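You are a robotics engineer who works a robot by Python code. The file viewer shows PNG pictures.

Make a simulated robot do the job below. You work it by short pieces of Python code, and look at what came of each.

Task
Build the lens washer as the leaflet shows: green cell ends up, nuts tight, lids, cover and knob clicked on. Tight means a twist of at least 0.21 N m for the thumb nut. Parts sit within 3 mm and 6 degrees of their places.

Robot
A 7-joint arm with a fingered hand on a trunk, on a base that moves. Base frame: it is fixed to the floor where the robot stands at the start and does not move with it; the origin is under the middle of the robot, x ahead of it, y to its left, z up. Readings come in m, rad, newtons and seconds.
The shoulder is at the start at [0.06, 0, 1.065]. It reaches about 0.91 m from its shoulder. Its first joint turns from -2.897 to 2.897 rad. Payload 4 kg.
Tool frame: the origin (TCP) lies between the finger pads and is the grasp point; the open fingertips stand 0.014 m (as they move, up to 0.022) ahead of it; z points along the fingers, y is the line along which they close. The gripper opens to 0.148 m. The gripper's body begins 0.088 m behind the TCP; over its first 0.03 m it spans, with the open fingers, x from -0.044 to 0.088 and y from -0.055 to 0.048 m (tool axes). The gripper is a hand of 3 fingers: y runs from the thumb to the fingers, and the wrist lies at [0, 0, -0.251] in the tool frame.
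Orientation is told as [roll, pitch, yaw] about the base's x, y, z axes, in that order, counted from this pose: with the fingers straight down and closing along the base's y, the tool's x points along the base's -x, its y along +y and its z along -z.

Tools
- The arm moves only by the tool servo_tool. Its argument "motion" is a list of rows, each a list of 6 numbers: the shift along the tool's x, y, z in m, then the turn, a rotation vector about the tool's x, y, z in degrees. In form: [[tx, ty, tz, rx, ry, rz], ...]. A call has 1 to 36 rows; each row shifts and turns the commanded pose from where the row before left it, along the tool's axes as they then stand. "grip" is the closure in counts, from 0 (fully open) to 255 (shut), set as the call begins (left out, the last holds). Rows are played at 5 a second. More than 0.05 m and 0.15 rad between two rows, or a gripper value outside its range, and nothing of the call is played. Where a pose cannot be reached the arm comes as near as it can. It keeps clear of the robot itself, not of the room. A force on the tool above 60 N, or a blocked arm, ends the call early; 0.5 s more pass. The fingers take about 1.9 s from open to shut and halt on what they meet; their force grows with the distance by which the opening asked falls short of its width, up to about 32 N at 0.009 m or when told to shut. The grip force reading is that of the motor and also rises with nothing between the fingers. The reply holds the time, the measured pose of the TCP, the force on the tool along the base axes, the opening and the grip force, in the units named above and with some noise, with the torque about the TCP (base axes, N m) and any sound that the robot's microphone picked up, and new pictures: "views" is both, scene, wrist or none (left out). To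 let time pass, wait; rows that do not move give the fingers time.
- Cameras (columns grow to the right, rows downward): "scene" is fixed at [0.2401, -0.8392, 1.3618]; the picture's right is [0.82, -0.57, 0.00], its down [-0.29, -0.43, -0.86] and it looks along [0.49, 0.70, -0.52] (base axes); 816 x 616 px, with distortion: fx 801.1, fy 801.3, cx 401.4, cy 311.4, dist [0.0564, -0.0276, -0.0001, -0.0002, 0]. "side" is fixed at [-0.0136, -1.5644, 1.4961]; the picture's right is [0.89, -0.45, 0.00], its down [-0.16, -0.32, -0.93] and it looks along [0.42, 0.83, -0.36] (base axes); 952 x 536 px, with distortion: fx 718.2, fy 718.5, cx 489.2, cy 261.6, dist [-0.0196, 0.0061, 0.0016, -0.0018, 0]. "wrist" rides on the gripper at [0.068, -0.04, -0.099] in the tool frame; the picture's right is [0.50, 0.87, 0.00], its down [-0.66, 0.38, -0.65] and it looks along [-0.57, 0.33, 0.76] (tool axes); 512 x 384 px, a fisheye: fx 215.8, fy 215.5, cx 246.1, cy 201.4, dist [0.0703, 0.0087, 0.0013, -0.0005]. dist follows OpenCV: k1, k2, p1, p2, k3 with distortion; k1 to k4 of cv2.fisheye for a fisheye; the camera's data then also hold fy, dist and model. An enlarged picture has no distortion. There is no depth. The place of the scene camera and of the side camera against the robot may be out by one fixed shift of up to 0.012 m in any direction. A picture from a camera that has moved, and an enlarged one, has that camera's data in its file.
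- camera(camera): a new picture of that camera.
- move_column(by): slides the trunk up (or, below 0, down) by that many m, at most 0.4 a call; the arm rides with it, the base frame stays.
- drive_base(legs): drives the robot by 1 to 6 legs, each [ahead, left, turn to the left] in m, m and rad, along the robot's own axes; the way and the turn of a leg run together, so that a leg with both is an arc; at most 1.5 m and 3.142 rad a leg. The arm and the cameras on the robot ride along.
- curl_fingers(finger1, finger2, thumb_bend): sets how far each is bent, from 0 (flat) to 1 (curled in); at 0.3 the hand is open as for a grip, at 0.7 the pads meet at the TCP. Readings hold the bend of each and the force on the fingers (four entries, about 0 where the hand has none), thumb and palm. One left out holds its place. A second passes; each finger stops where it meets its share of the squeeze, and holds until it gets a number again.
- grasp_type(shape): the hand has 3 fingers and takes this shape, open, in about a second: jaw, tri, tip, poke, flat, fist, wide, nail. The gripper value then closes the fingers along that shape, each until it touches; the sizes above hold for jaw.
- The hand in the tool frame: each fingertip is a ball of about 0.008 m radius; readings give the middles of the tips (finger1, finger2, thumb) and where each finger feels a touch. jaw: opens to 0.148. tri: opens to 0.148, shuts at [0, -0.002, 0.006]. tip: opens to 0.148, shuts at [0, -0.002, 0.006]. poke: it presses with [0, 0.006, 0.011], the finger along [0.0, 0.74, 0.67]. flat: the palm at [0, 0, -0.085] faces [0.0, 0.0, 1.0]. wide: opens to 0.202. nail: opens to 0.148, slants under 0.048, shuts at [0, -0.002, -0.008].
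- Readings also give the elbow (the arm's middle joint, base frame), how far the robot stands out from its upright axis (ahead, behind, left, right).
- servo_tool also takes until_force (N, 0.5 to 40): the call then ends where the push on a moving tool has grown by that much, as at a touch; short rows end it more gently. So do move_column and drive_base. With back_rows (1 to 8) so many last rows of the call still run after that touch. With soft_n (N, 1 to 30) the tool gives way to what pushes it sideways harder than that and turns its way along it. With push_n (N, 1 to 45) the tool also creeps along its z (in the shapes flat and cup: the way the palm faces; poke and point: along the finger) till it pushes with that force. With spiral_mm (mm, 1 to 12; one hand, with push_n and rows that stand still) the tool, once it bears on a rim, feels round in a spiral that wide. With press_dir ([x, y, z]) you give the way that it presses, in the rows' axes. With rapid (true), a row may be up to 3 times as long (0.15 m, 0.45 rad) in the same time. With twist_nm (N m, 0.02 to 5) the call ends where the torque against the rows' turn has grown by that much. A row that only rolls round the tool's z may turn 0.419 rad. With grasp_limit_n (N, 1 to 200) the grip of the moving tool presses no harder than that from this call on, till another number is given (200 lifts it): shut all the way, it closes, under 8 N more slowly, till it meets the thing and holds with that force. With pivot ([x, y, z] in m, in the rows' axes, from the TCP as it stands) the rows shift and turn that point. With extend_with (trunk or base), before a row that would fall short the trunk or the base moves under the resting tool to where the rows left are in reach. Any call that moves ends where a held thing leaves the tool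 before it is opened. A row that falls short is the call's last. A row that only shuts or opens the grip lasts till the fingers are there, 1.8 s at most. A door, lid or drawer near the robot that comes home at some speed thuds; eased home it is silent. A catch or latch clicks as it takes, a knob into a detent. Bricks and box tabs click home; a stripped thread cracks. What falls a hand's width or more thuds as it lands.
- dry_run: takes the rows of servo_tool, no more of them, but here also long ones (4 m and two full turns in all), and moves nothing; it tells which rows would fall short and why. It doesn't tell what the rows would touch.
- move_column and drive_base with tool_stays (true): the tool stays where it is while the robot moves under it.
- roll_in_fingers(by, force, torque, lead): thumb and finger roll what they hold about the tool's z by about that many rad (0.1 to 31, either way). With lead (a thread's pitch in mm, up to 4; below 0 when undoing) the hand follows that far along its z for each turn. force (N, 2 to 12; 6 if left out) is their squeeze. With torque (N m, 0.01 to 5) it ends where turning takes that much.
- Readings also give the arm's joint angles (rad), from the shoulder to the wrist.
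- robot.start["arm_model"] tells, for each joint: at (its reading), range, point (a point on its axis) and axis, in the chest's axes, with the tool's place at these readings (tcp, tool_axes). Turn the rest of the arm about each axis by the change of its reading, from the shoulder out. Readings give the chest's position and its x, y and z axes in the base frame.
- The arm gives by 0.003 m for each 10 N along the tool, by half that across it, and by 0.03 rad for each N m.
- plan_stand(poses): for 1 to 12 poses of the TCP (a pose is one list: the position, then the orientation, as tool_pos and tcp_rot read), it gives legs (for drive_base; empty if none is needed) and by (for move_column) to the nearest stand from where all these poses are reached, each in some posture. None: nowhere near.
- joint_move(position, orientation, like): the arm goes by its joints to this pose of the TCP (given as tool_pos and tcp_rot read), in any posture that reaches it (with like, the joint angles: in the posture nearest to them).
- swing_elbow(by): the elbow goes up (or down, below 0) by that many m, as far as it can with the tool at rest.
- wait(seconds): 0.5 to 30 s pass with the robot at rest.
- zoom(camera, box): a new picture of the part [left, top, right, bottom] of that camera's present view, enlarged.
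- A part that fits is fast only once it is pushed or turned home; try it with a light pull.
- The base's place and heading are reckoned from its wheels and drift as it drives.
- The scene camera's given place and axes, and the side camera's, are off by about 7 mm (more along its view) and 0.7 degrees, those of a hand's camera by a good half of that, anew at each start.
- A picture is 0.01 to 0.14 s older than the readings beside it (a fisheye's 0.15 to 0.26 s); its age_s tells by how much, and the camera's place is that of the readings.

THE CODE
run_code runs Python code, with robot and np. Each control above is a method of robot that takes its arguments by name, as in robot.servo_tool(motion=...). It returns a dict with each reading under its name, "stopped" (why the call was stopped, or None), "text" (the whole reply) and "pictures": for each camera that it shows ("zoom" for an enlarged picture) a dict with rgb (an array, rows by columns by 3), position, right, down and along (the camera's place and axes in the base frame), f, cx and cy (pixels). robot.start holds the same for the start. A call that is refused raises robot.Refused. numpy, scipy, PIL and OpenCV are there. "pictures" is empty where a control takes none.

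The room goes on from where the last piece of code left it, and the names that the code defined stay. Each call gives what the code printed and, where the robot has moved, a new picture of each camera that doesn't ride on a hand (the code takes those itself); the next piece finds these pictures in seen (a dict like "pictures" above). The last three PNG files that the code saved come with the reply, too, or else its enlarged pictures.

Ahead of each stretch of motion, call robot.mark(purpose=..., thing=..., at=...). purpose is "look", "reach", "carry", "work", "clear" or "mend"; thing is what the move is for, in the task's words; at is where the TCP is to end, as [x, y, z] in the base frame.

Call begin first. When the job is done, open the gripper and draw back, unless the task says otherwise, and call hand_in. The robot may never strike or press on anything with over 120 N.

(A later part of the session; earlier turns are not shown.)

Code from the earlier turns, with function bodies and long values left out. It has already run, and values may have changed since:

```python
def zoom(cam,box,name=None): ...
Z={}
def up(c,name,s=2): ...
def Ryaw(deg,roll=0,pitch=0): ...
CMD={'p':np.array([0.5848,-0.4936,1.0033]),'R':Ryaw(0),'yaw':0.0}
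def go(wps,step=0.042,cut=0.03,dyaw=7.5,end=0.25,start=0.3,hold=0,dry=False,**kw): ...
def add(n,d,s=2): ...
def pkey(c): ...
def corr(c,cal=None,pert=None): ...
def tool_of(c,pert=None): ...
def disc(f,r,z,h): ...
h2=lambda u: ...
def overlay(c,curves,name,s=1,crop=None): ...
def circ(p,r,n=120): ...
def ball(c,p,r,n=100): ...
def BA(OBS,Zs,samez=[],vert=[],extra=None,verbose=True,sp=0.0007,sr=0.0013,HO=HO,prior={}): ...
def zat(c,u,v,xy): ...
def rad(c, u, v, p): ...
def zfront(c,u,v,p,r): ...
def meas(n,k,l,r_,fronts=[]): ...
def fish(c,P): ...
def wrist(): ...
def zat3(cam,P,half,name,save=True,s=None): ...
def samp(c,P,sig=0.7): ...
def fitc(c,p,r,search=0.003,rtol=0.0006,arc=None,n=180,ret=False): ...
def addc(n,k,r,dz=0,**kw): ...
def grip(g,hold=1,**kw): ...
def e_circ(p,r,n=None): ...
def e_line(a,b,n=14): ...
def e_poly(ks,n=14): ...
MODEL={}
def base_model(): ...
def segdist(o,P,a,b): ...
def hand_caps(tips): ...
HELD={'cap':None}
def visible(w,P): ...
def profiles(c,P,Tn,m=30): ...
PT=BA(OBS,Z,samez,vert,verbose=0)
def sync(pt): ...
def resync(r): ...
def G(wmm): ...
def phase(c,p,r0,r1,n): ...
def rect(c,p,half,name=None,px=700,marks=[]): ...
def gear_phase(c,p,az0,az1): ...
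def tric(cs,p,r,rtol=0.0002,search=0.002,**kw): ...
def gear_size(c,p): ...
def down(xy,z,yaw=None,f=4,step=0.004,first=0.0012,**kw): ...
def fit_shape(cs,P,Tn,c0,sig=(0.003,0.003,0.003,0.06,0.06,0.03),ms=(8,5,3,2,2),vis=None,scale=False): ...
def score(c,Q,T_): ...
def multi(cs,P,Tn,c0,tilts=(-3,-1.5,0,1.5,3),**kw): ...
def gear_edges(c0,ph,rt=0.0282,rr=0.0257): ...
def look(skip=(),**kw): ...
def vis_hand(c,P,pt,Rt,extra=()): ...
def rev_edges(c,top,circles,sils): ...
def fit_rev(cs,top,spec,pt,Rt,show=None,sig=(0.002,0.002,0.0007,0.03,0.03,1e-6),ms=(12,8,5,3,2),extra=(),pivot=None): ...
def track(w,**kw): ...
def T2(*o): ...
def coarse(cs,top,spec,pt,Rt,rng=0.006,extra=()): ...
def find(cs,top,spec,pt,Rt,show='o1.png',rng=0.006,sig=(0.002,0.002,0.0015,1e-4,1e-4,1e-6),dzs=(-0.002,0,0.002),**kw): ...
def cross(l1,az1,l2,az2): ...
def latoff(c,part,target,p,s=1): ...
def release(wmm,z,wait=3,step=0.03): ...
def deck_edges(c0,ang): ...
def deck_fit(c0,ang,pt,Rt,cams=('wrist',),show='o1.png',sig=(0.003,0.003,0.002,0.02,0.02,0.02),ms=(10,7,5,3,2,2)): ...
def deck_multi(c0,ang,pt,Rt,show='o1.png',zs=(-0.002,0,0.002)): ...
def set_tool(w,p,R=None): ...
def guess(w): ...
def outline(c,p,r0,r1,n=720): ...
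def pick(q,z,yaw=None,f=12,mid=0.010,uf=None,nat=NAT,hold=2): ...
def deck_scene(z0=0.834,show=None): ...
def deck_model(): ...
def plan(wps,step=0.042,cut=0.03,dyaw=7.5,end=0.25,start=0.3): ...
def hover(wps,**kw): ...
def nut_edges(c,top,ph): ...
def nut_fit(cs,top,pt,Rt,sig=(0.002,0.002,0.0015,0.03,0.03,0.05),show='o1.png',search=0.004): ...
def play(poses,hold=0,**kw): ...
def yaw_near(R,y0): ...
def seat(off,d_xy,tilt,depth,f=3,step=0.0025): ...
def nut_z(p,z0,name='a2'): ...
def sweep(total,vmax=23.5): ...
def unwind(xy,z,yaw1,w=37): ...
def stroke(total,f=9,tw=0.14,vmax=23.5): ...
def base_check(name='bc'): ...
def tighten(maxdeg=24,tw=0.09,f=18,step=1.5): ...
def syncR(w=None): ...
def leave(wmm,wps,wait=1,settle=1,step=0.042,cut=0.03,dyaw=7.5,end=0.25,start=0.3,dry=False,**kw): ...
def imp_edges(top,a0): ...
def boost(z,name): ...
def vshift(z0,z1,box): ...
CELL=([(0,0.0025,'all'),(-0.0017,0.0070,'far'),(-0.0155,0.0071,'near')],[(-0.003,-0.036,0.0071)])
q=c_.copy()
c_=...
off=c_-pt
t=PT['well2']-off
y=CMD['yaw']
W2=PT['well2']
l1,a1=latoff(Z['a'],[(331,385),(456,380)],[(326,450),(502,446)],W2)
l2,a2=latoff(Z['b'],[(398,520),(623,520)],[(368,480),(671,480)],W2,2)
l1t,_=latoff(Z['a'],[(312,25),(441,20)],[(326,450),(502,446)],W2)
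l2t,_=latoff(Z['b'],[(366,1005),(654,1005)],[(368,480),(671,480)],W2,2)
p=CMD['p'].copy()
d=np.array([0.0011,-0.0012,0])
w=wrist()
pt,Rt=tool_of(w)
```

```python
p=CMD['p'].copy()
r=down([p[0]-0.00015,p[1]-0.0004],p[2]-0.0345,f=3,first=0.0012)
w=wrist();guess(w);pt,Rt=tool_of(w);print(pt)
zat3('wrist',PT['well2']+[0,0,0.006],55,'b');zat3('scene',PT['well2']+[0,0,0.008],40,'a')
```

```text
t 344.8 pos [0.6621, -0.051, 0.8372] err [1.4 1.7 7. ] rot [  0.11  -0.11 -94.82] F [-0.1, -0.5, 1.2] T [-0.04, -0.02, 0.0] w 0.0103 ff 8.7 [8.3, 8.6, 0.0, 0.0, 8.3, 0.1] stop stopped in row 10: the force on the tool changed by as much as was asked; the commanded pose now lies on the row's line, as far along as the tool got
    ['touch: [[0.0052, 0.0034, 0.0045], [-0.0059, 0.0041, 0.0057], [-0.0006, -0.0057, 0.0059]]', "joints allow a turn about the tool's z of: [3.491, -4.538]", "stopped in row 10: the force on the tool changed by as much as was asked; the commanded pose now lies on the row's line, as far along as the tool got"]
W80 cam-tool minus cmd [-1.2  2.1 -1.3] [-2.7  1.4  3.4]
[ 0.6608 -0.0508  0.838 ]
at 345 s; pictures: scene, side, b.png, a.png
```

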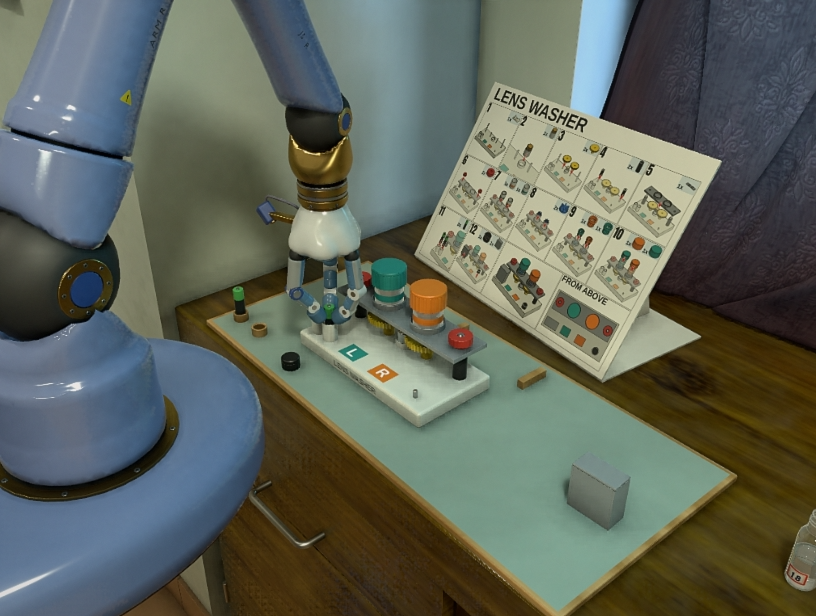

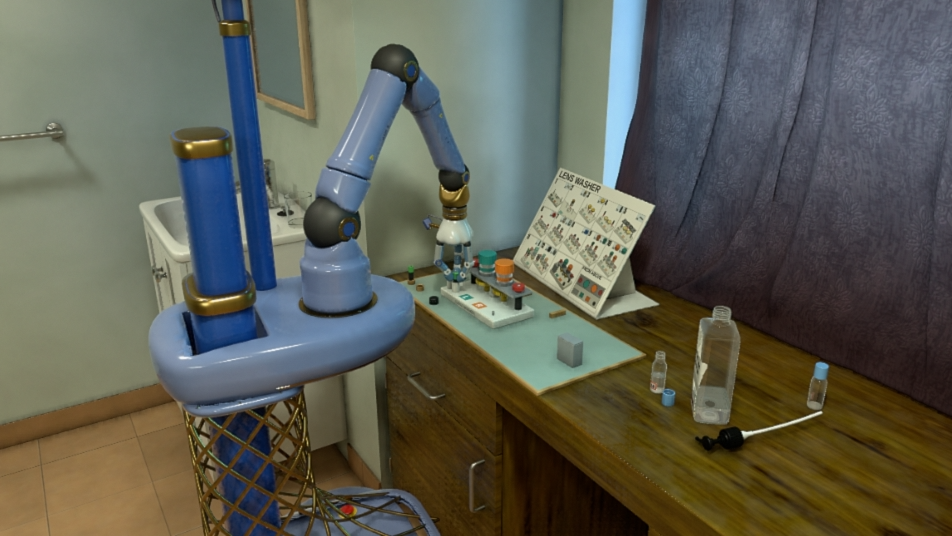

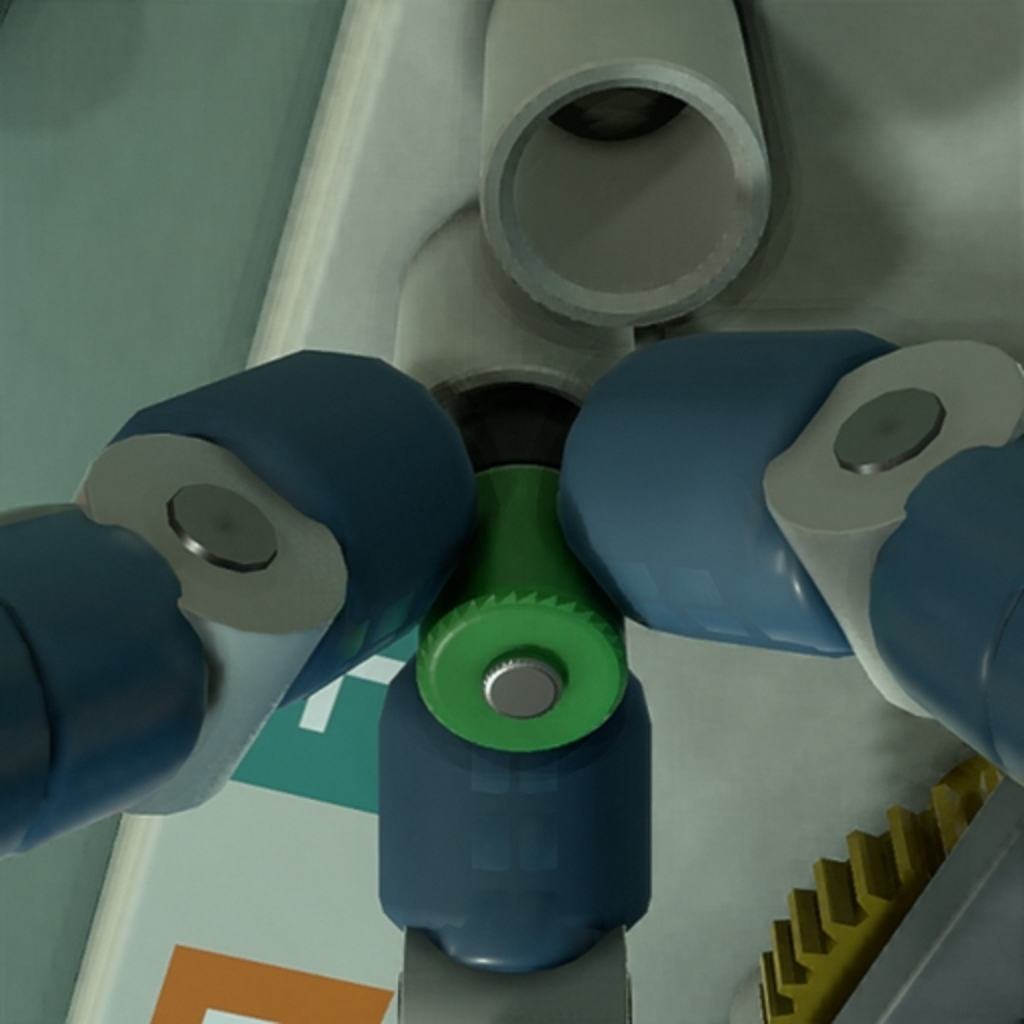

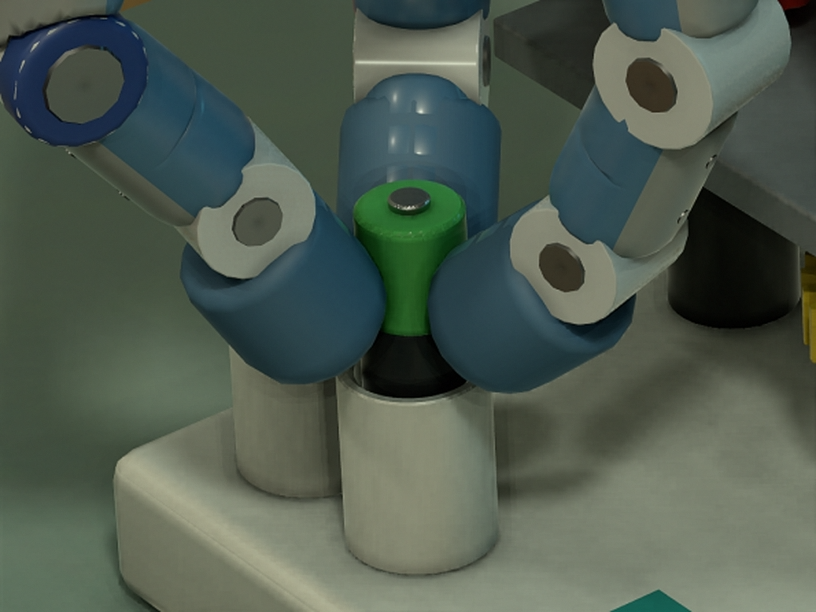

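```python
zt=zat(Z['a'],409,198,W2);print('cell top',zt);assert zt<0.8402
sync([0.6606,-0.0512,0.8378]);p=CMD['p'].copy();y=CMD['yaw']
robot.mark(purpose='clear',thing='cell',at=[p[0],p[1],0.872])
release(24,0.872,wait=1,step=0.02)
MODEL.pop('well2',None)
q=PT['cellA']
robot.mark(purpose='reach',thing='cell',at=[q[0],q[1],0.817])
hover([[p[0]-0.008,p[1]+0.012,0.879,y],[q[0],q[1],0.878,-53.3],[q[0],q[1],0.846,-53.3]],cut=0.02)
w=wrist();guess(w);pt,Rt=tool_of(w)
zat3('wrist',q-[0,0,0.015],50,'b');zat3('scene',q-[0,0,0.015],35,'a',save=False)
c_,Rg=find([Z['b'],Z['a']],q,CELL,pt,Rt,dzs=(0,),rng=0.003,sig=(0.002,0.002,0.001,0.01,0.01,1e-6))
c_,Rg=find([Z['b']],q,CELL,pt,Rt,dzs=(0,),rng=0.004,sig=(0.002,0.002,0.001,1e-4,1e-4,1e-6),show='o2.png')
```

```text
cell top 0.838772755820527
t 347.0 pos [0.6618, -0.0517, 0.8705] err [ 1.2 -0.5 -1.5] rot [  0.11  -0.11 -94.82] F [-0.6, -0.8, -0.3] T [0.01, 0.0, 0.0] w 0.0242 ff 0.1 [0.1, 0.0, 0.0, 0.0, 0.0, 0.1] stop None
    ["joints allow a turn about the tool's z of: [3.491, -4.538]"]
t 349.9 pos [0.5974, 0.0918, 0.8444] err [-0.3 -1.5 -1.6] rot [ -0.23  -0.11 -53.34] F [-0.4, 0.2, 0.5] T [0.0, -0.01, -0.02] w 0.0242 ff 0.0 [0.1, 0.0, 0.0, 0.0, 0.1, 0.0] stop None
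    ["joints allow a turn about the tool's z of: [3.665, -4.189]"]
W81 cam-tool minus cmd [-0.1 -0.9 -1.7] [-4.4  1.6 -0.1]
     dz 0 [-0.15 -0.61  0.38] score 0.973
   shape: shift [-0.03 -0.04  0.01] rot deg [0.04 0.01 0.  ] scale 0.0000 inl 0.67
   found [0.5975 0.0927 0.8166] vs start [-0.18 -0.66  0.38] vs tool [ -0.01   0.57 -28.92]
     dz 0 [-0.14 -0.63  1.15] score 0.591
   shape: shift [-0.22  0.09  0.4 ] rot deg [-0.  0. -0.] scale 0.0000 inl 0.93
   found [0.5973 0.0928 0.8178] vs start [-0.36 -0.54  1.56] vs tool [ -0.19   0.69 -27.74]
at 350 s; pictures: scene, side, b.png, o1.png, o2.png
```

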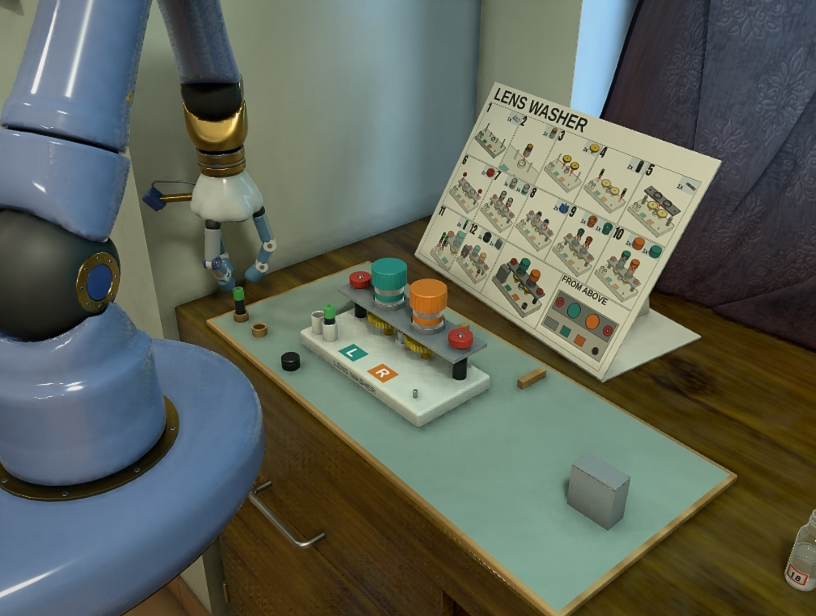

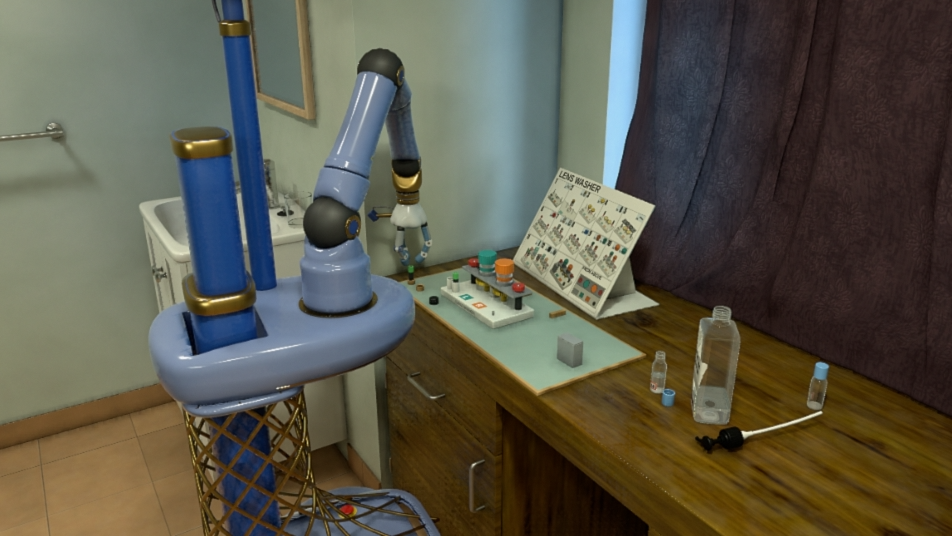

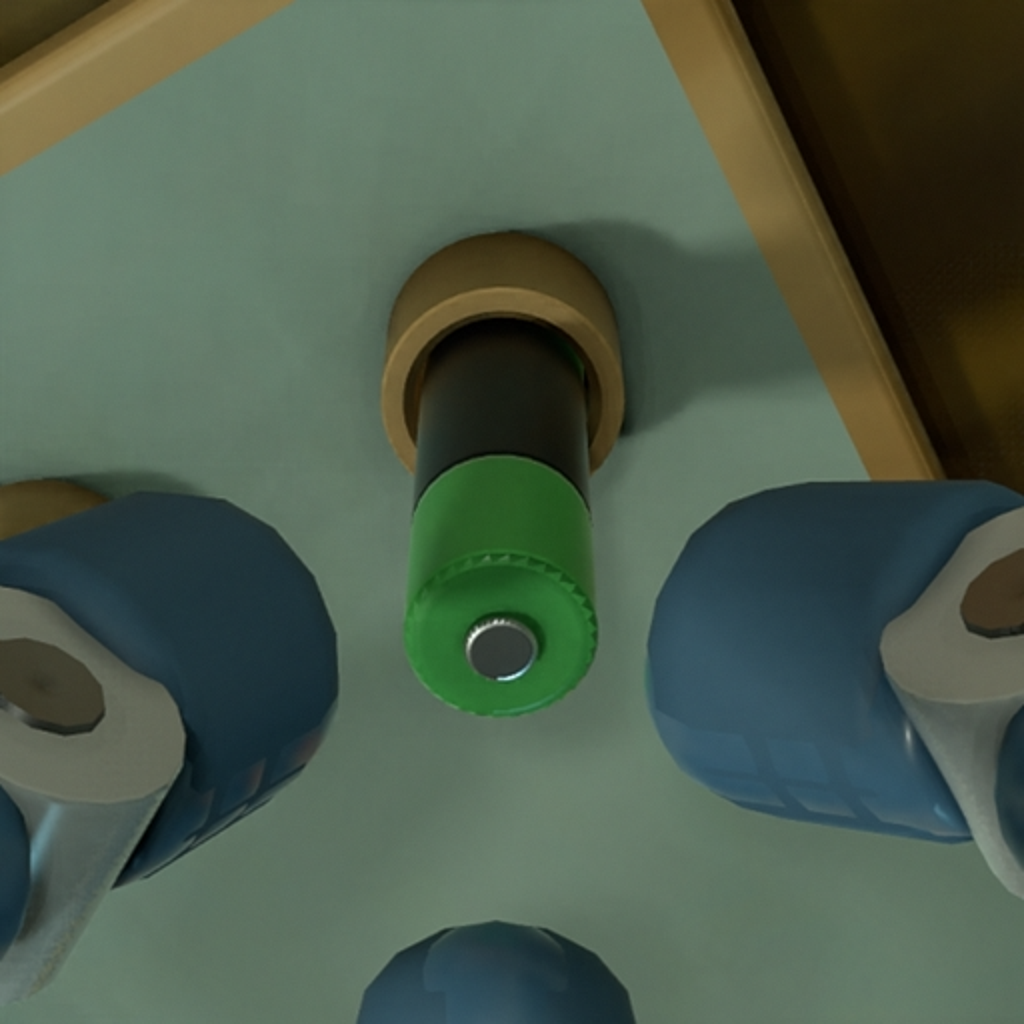

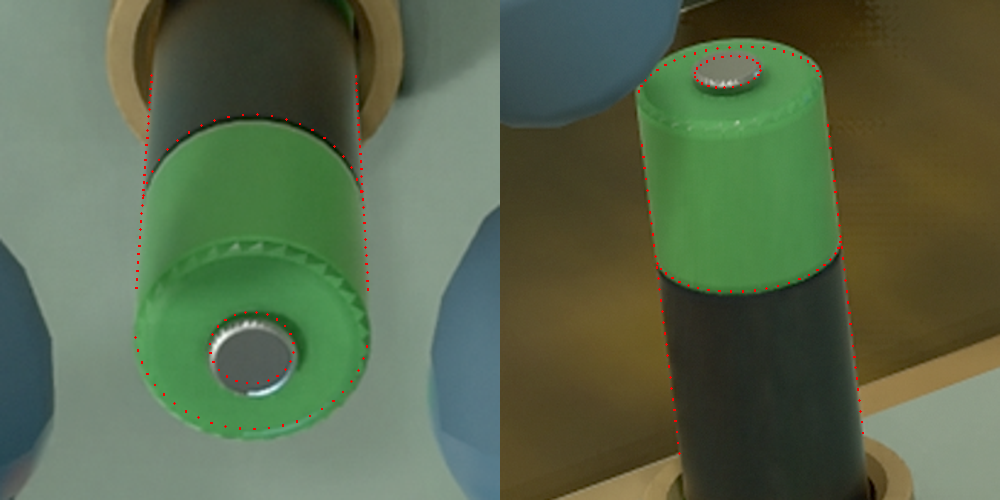

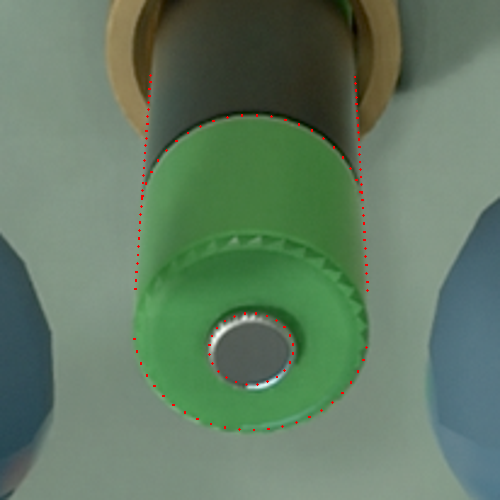

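```python
q=c_.copy();sync(q-(c_-pt));y=CMD['yaw']
t=q-Ryaw(y)@np.array([0,0.0004,0]);t[:2]=CMD['p'][:2]+0.8*(t[:2]-CMD['p'][:2])
r=go([[t[0],t[1],CMD['p'][2]-0.008,y],[t[0],t[1],q[2]+0.0005,y]],step=0.012,cut=0.004,end=0.15,start=0.3)
w=wrist();guess(w);pt,Rt=tool_of(w)
zat3('wrist',q-[0,0,0.012],60,'b',save=False)
c_,Rg=find([Z['b']],q,CELL,pt,Rt,dzs=(0,),rng=0.003,sig=(0.002,0.002,0.001,1e-4,1e-4,1e-6),show=None);e=Rt.T@(c_-pt);print(e*1000)
if np.hypot(e[0],e[1]-0.0004)<0.0014:
    r=grip(255,hold=2,grasp_limit_n=9)
    w=wrist();guess(w);pt,Rt=tool_of(w);zat3('wrist',q-[0,0,0.012],60,'b');zat3('scene',q-[0,0,0.015],35,'a')
    c_,Rg=find([Z['b']],c_,CELL,pt,Rt,dzs=(0,),rng=0.002,show=None,sig=(0.002,0.002,0.0005,1e-4,1e-4,1e-6))
```

```text
t 351.2 pos [0.5972, 0.0947, 0.8174] err [ 0.1  2.2 -0.9] rot [ -0.23  -0.11 -53.34] F [-0.8, -0.3, 0.4] T [-0.01, 0.0, -0.01] w 0.0242 ff 0.1 [0.1, 0.0, 0.0, 0.0, 0.1, 0.0] stop None
    ["joints allow a turn about the tool's z of: [3.665, -4.189]"]
W82 cam-tool minus cmd [-1.2  1.6 -1.3] [-4.6  1.9 -0.1]
     dz 0 [-0.73  2.37  0.01] score 0.614
   shape: shift [-0.01  0.    0.01] rot deg [-0. -0. -0.] scale 0.0000 inl 0.78
   found [0.5966 0.0952 0.8178] vs start [-0.74  2.37  0.02] vs tool [ 0.04  0.78 -0.57]
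[0.6007 0.495  0.5647]
t 352.5 pos [0.5974, 0.0945, 0.8176] err [ 0.3  2.  -0.7] rot [ -0.23  -0.23 -53.34] F [-0.2, 0.3, -0.3] T [0.03, -0.01, 0.01] w 0.0104 ff 9.1 [8.3, 9.1, 0.0, 0.0, 7.9, 0.0] stop None
    ['mean force: [0.0, 0.04, -0.04]', 'touch: [[0.0062, 0.0033, 0.0052], [-0.0056, 0.0031, 0.0064], [-0.0002, -0.0073, 0.0049]]', "joints allow a turn about the tool's z of: [3.665, -4.189]"]
   tips r [12.9 12.7 12.1] z [4.3 6.6 4.9] centre [0.15 0.48] dia 9.2
W83 cam-tool minus cmd [-1.1  1.4 -1.2] [-4.6  1.3 -0.4]
     dz 0 [ 0.14 -0.43  0.06] score 0.761
   shape: shift [-0.04 -0.02  0.06] rot deg [0. 0. 0.] scale 0.0000 inl 0.93
   found [0.5967 0.0947 0.818 ] vs start [ 0.09 -0.45  0.12] vs tool [-0.05  0.53 -0.62]
at 353 s; pictures: scene, side, b.png, a.png
```

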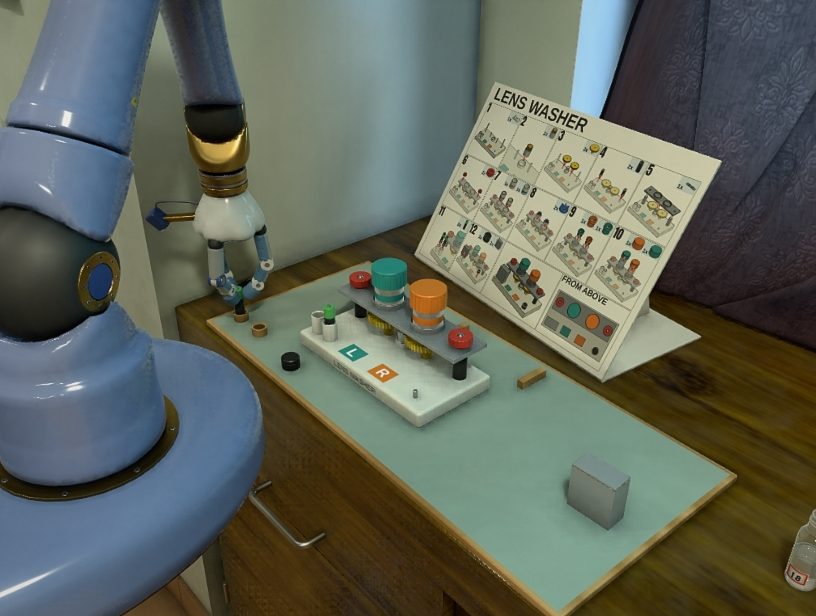

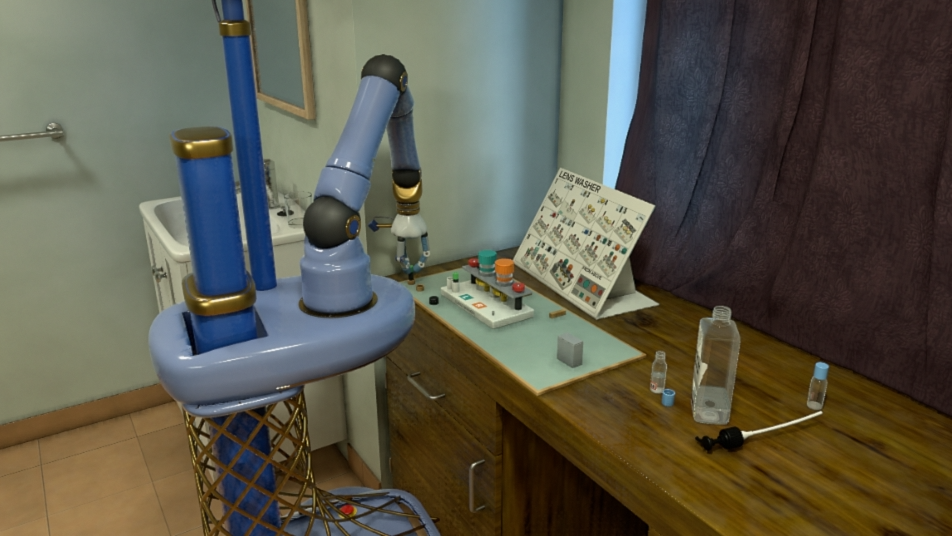

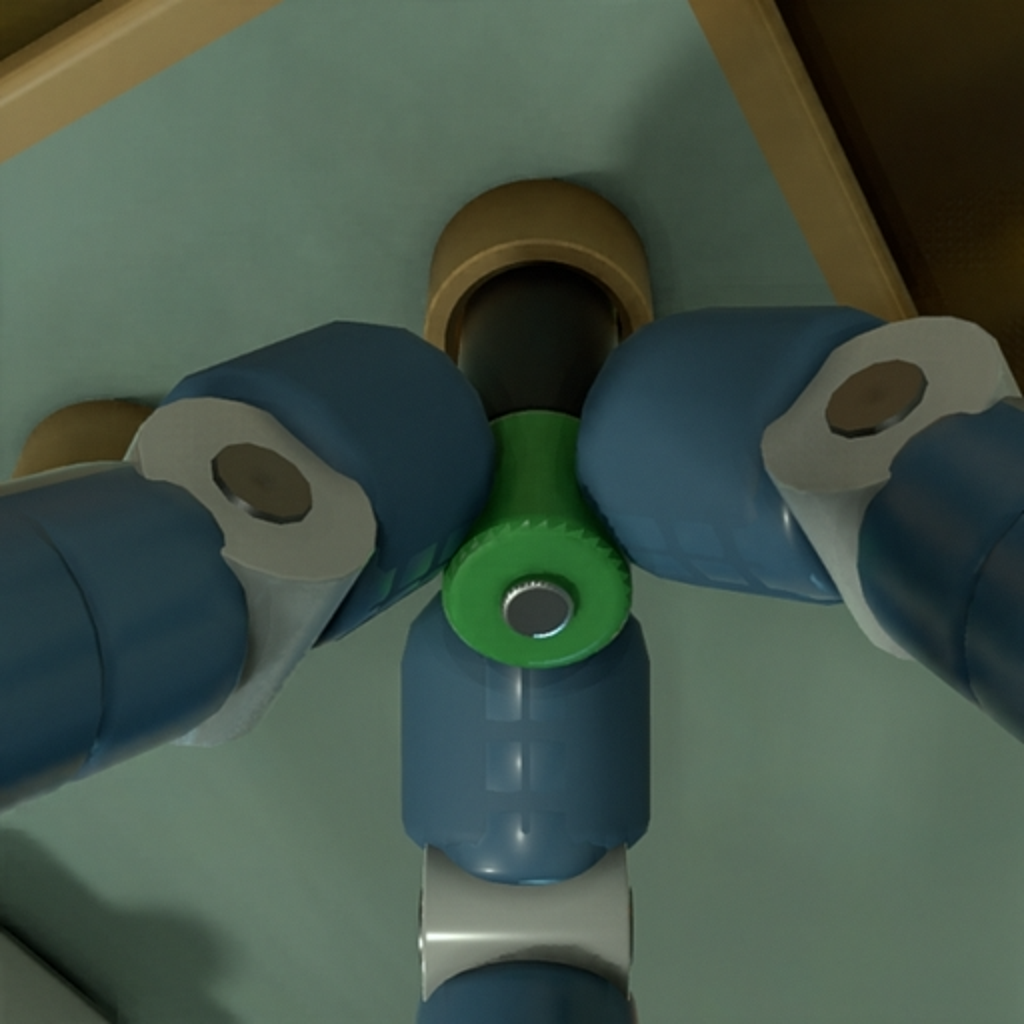

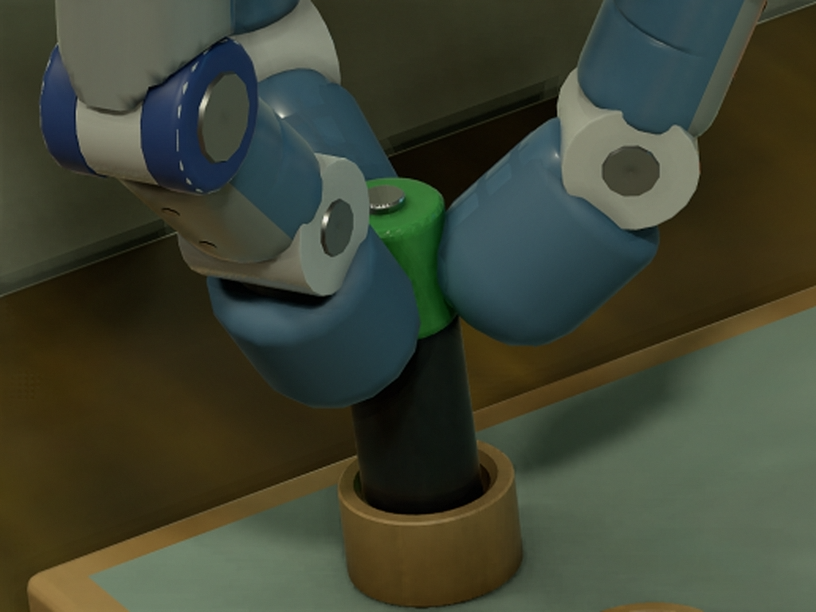

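```python
off=c_-pt;HELD['cap']=(np.array([0,0,0.0]),np.array([0,0,0.049]),0.0085)
W1=PT['well1'];t=W1-off;sync([0.5974,0.0930,0.8178]);p=CMD['p'].copy();y=CMD['yaw']
robot.mark(purpose='carry',thing='cell',at=[t[0],t[1],0.839])
hover([[p[0],p[1],p[2]+0.03,y],[p[0],p[1],0.888,y],[t[0],t[1],0.888,y],[t[0],t[1],0.8688,y]],start=0.12,cut=0.022,step=0.034)
w=wrist();track(w,keys=['L','R','well1','endL','efL','pin']);pt,Rt=tool_of(w)
zat3('wrist',W1+[0,0,0.006],40,'b');zat3('scene',W1+[0,0,0.018],35,'a')
```

```text
t 355.4 pos [0.6593, -0.0289, 0.8674] err [ 1.3 -0.7 -1.4] rot [ -0.23  -0.11 -53.34] F [0.2, 0.3, 0.3] T [0.02, 0.04, -0.01] w 0.0107 ff 9.1 [8.4, 9.0, 0.1, 0.0, 7.7, 0.0] stop None
    ['touch: [[0.0055, 0.0035, 0.0052], [-0.0062, 0.0043, 0.0059], [0.0008, -0.0067, 0.0054]]', "joints allow a turn about the tool's z of: [4.189, -3.84]"]
W84 cam-tool minus cmd [-0.7  0.  -1.5] [-3.1  3.2 -0.3]
track ['L 13/18', 'well1 6/22', 'endL 9/11'] 
   tool [ 0.6589 -0.028   0.8679] minus cmd [ 0.91  0.15 -0.92] rot [0.2 0.3 0.4] pert [ 1.5  0.2  0.5 -0.3 -1.1  0.1]
at 355 s; pictures: scene, side, b.png, a.png
```

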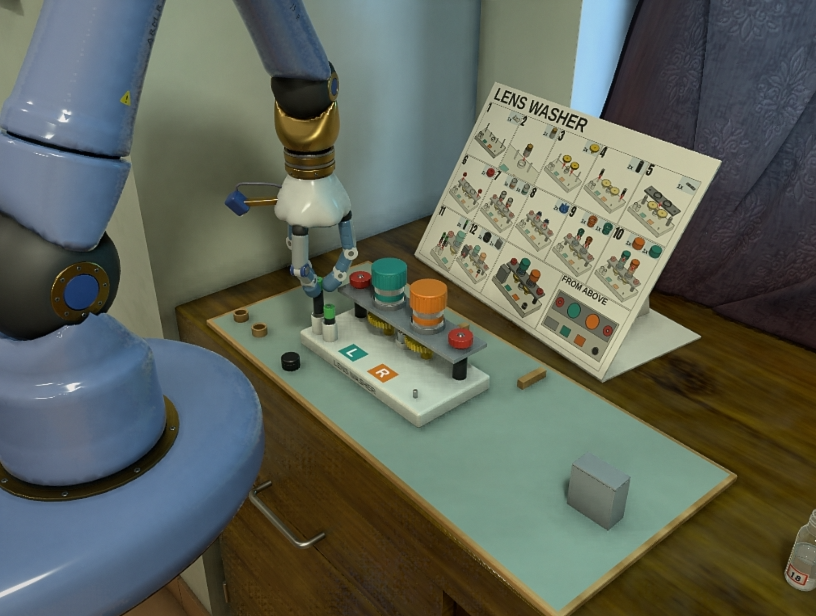

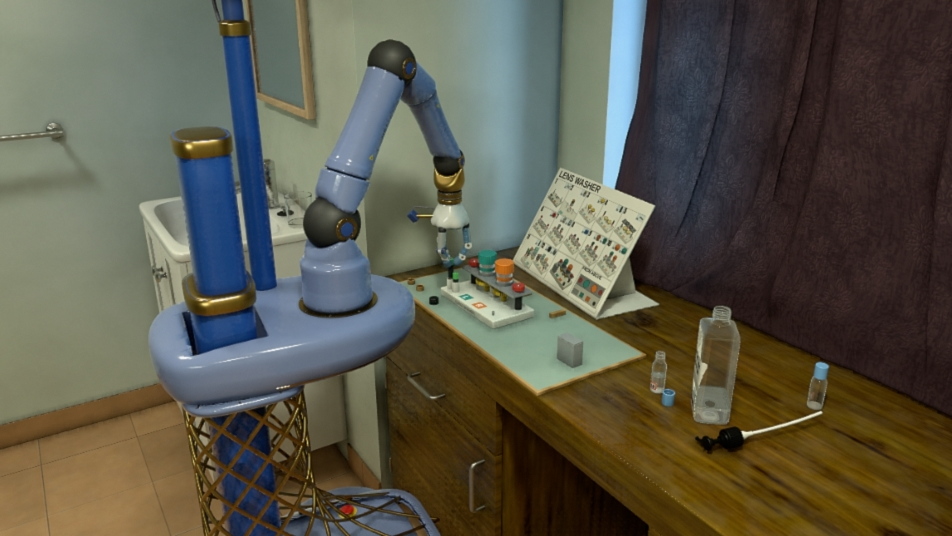

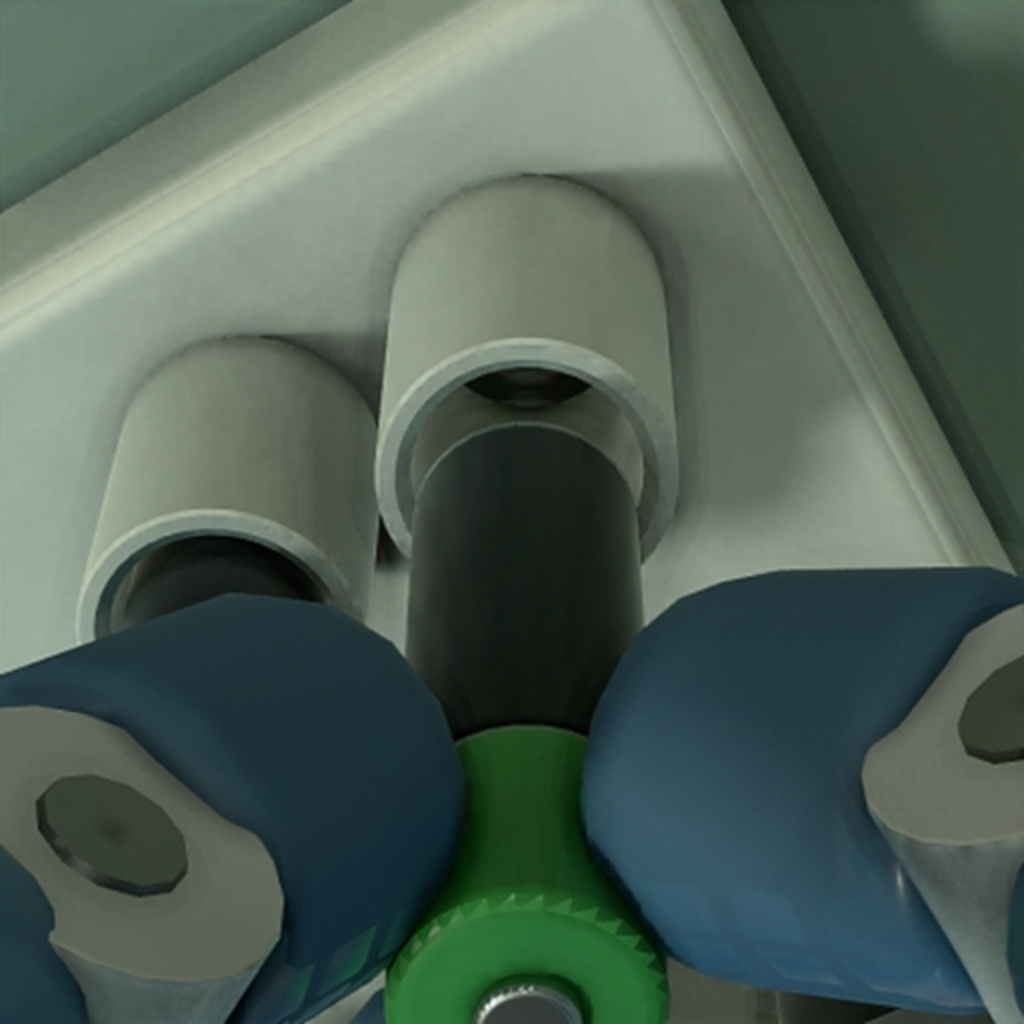

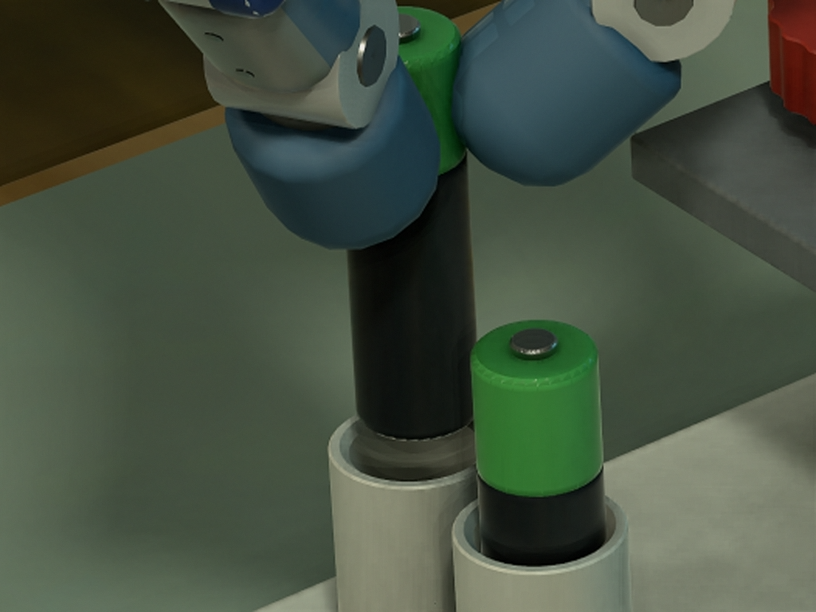

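```python
p=CMD['p'].copy()
r=down([p[0]-0.00025,p[1]+0.0002],p[2]-0.033,f=3,first=0.0012)
w=wrist();guess(w);pt,Rt=tool_of(w);print(pt)
zat3('wrist',W1+[0,0,0.012],65,'b');zat3('scene',W1+[0,0,0.012],45,'a')
zat3('scene',PT['knob']-[0,0,0.006],24,'c')
```

```text
t 358.1 pos [0.6587, -0.0278, 0.8372] err [0.9 0.2 1.4] rot [ -0.23  -0.11 -53.34] F [0.0, -0.5, 1.0] T [0.01, 0.04, -0.03] w 0.0117 ff 8.8 [8.9, 9.1, 0.0, 0.1, 7.9, 0.1] stop stopped in row 10: the force on the tool changed by as much as was asked; the commanded pose now lies on the row's line, as far along as the tool got
    ['touch: [[0.0071, 0.0036, 0.0051], [-0.0061, 0.0039, 0.0055], [0.0003, -0.0061, 0.0052]]', "joints allow a turn about the tool's z of: [4.189, -3.84]", "stopped in row 10: the force on the tool changed by as much as was asked; the commanded pose now lies on the row's line, as far along as the tool got"]
W85 cam-tool minus cmd [-0.9  0.4 -0.7] [-3.6 -0.3 -1.6]
[ 0.6578 -0.0277  0.8383]
at 358 s; pictures: scene, side, b.png, a.png, c.png
```

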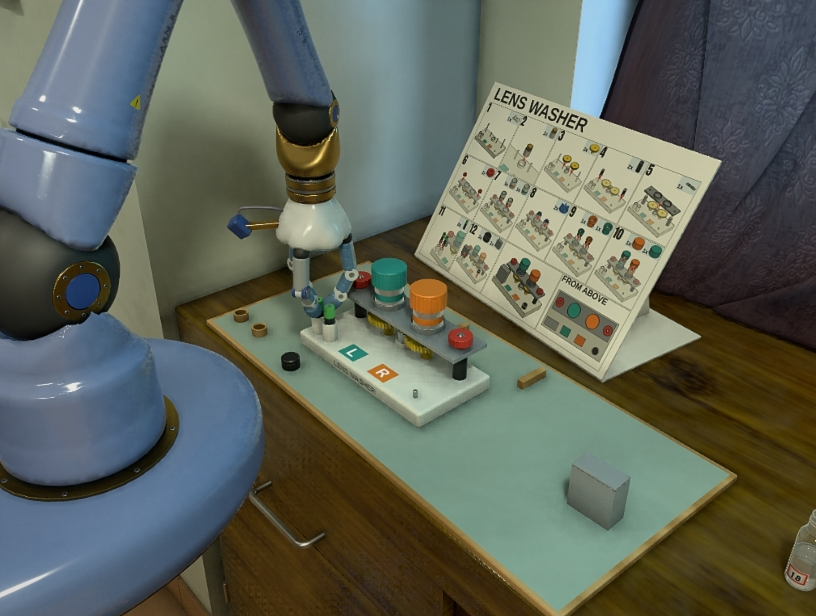

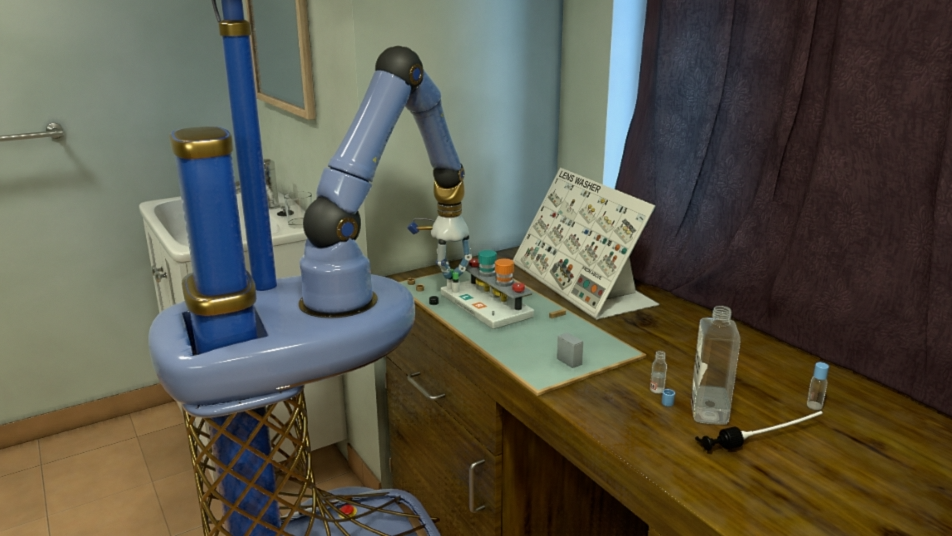

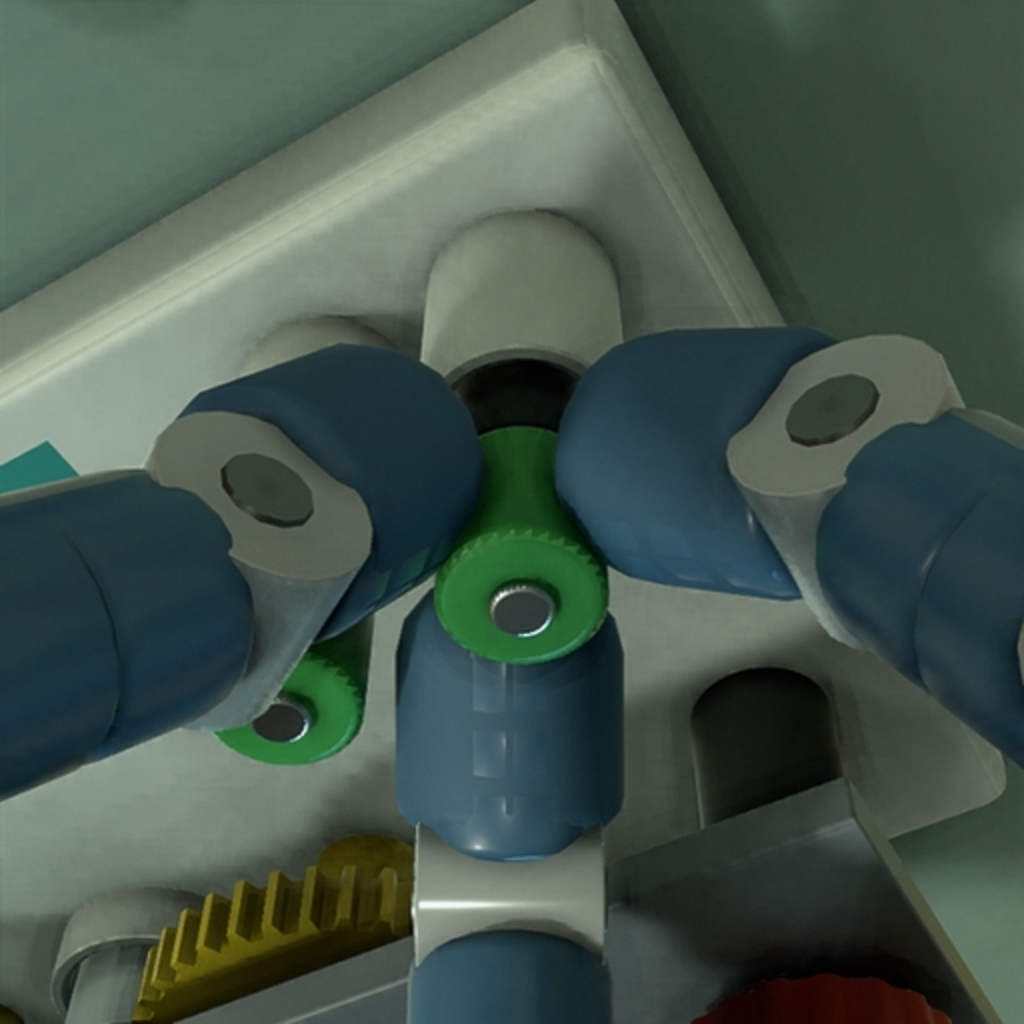

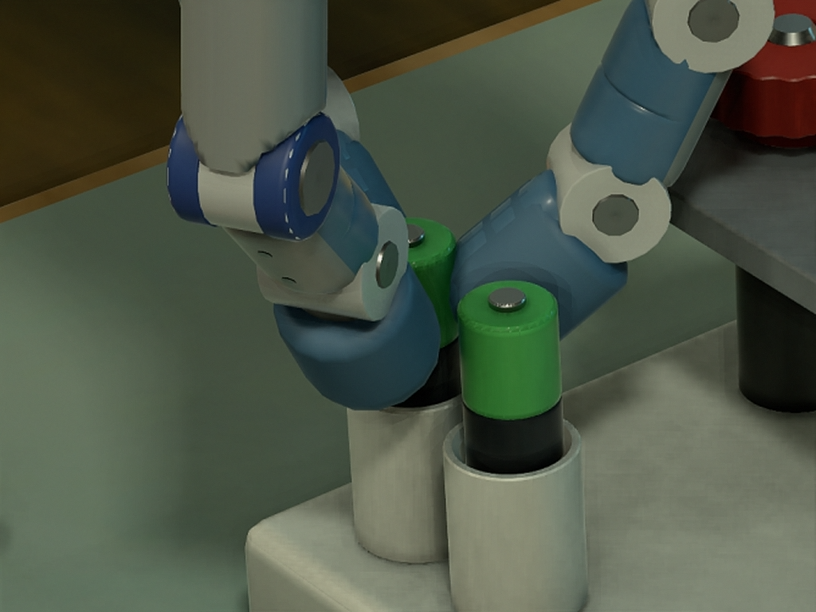

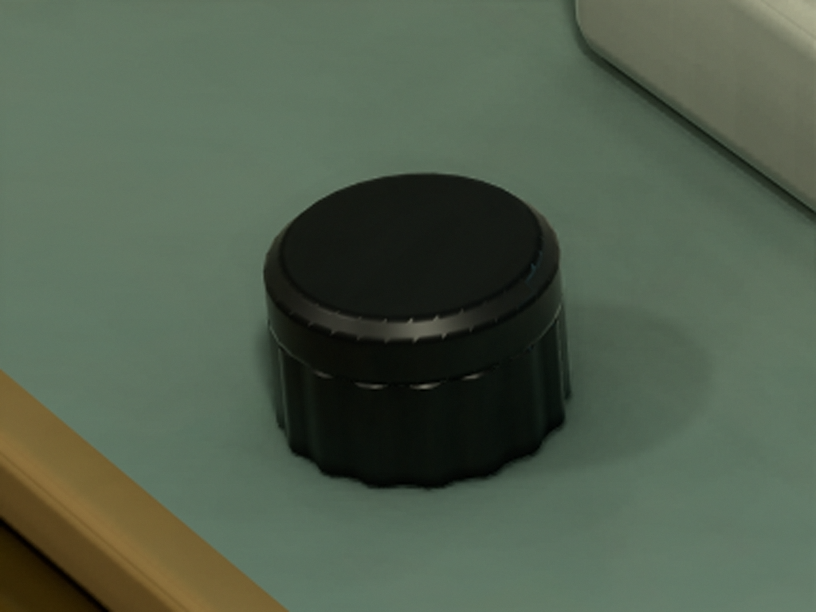

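```python
print('cell tops',zat(Z['a'],411,236,W1),zat(Z['a'],507,298,W2))
K=PT['knob']
zat3('wrist',K,70,'k');zat3('scene',K+[-0.01,0,-0.01],45,'ks')
z=zoom('scene',[445,222,585,327]);up(z,'lf.png',1)
```

```text
cell tops 0.8380364862690777 0.8384337738540204
at 358 s; pictures: k.png, ks.png, lf.png
```

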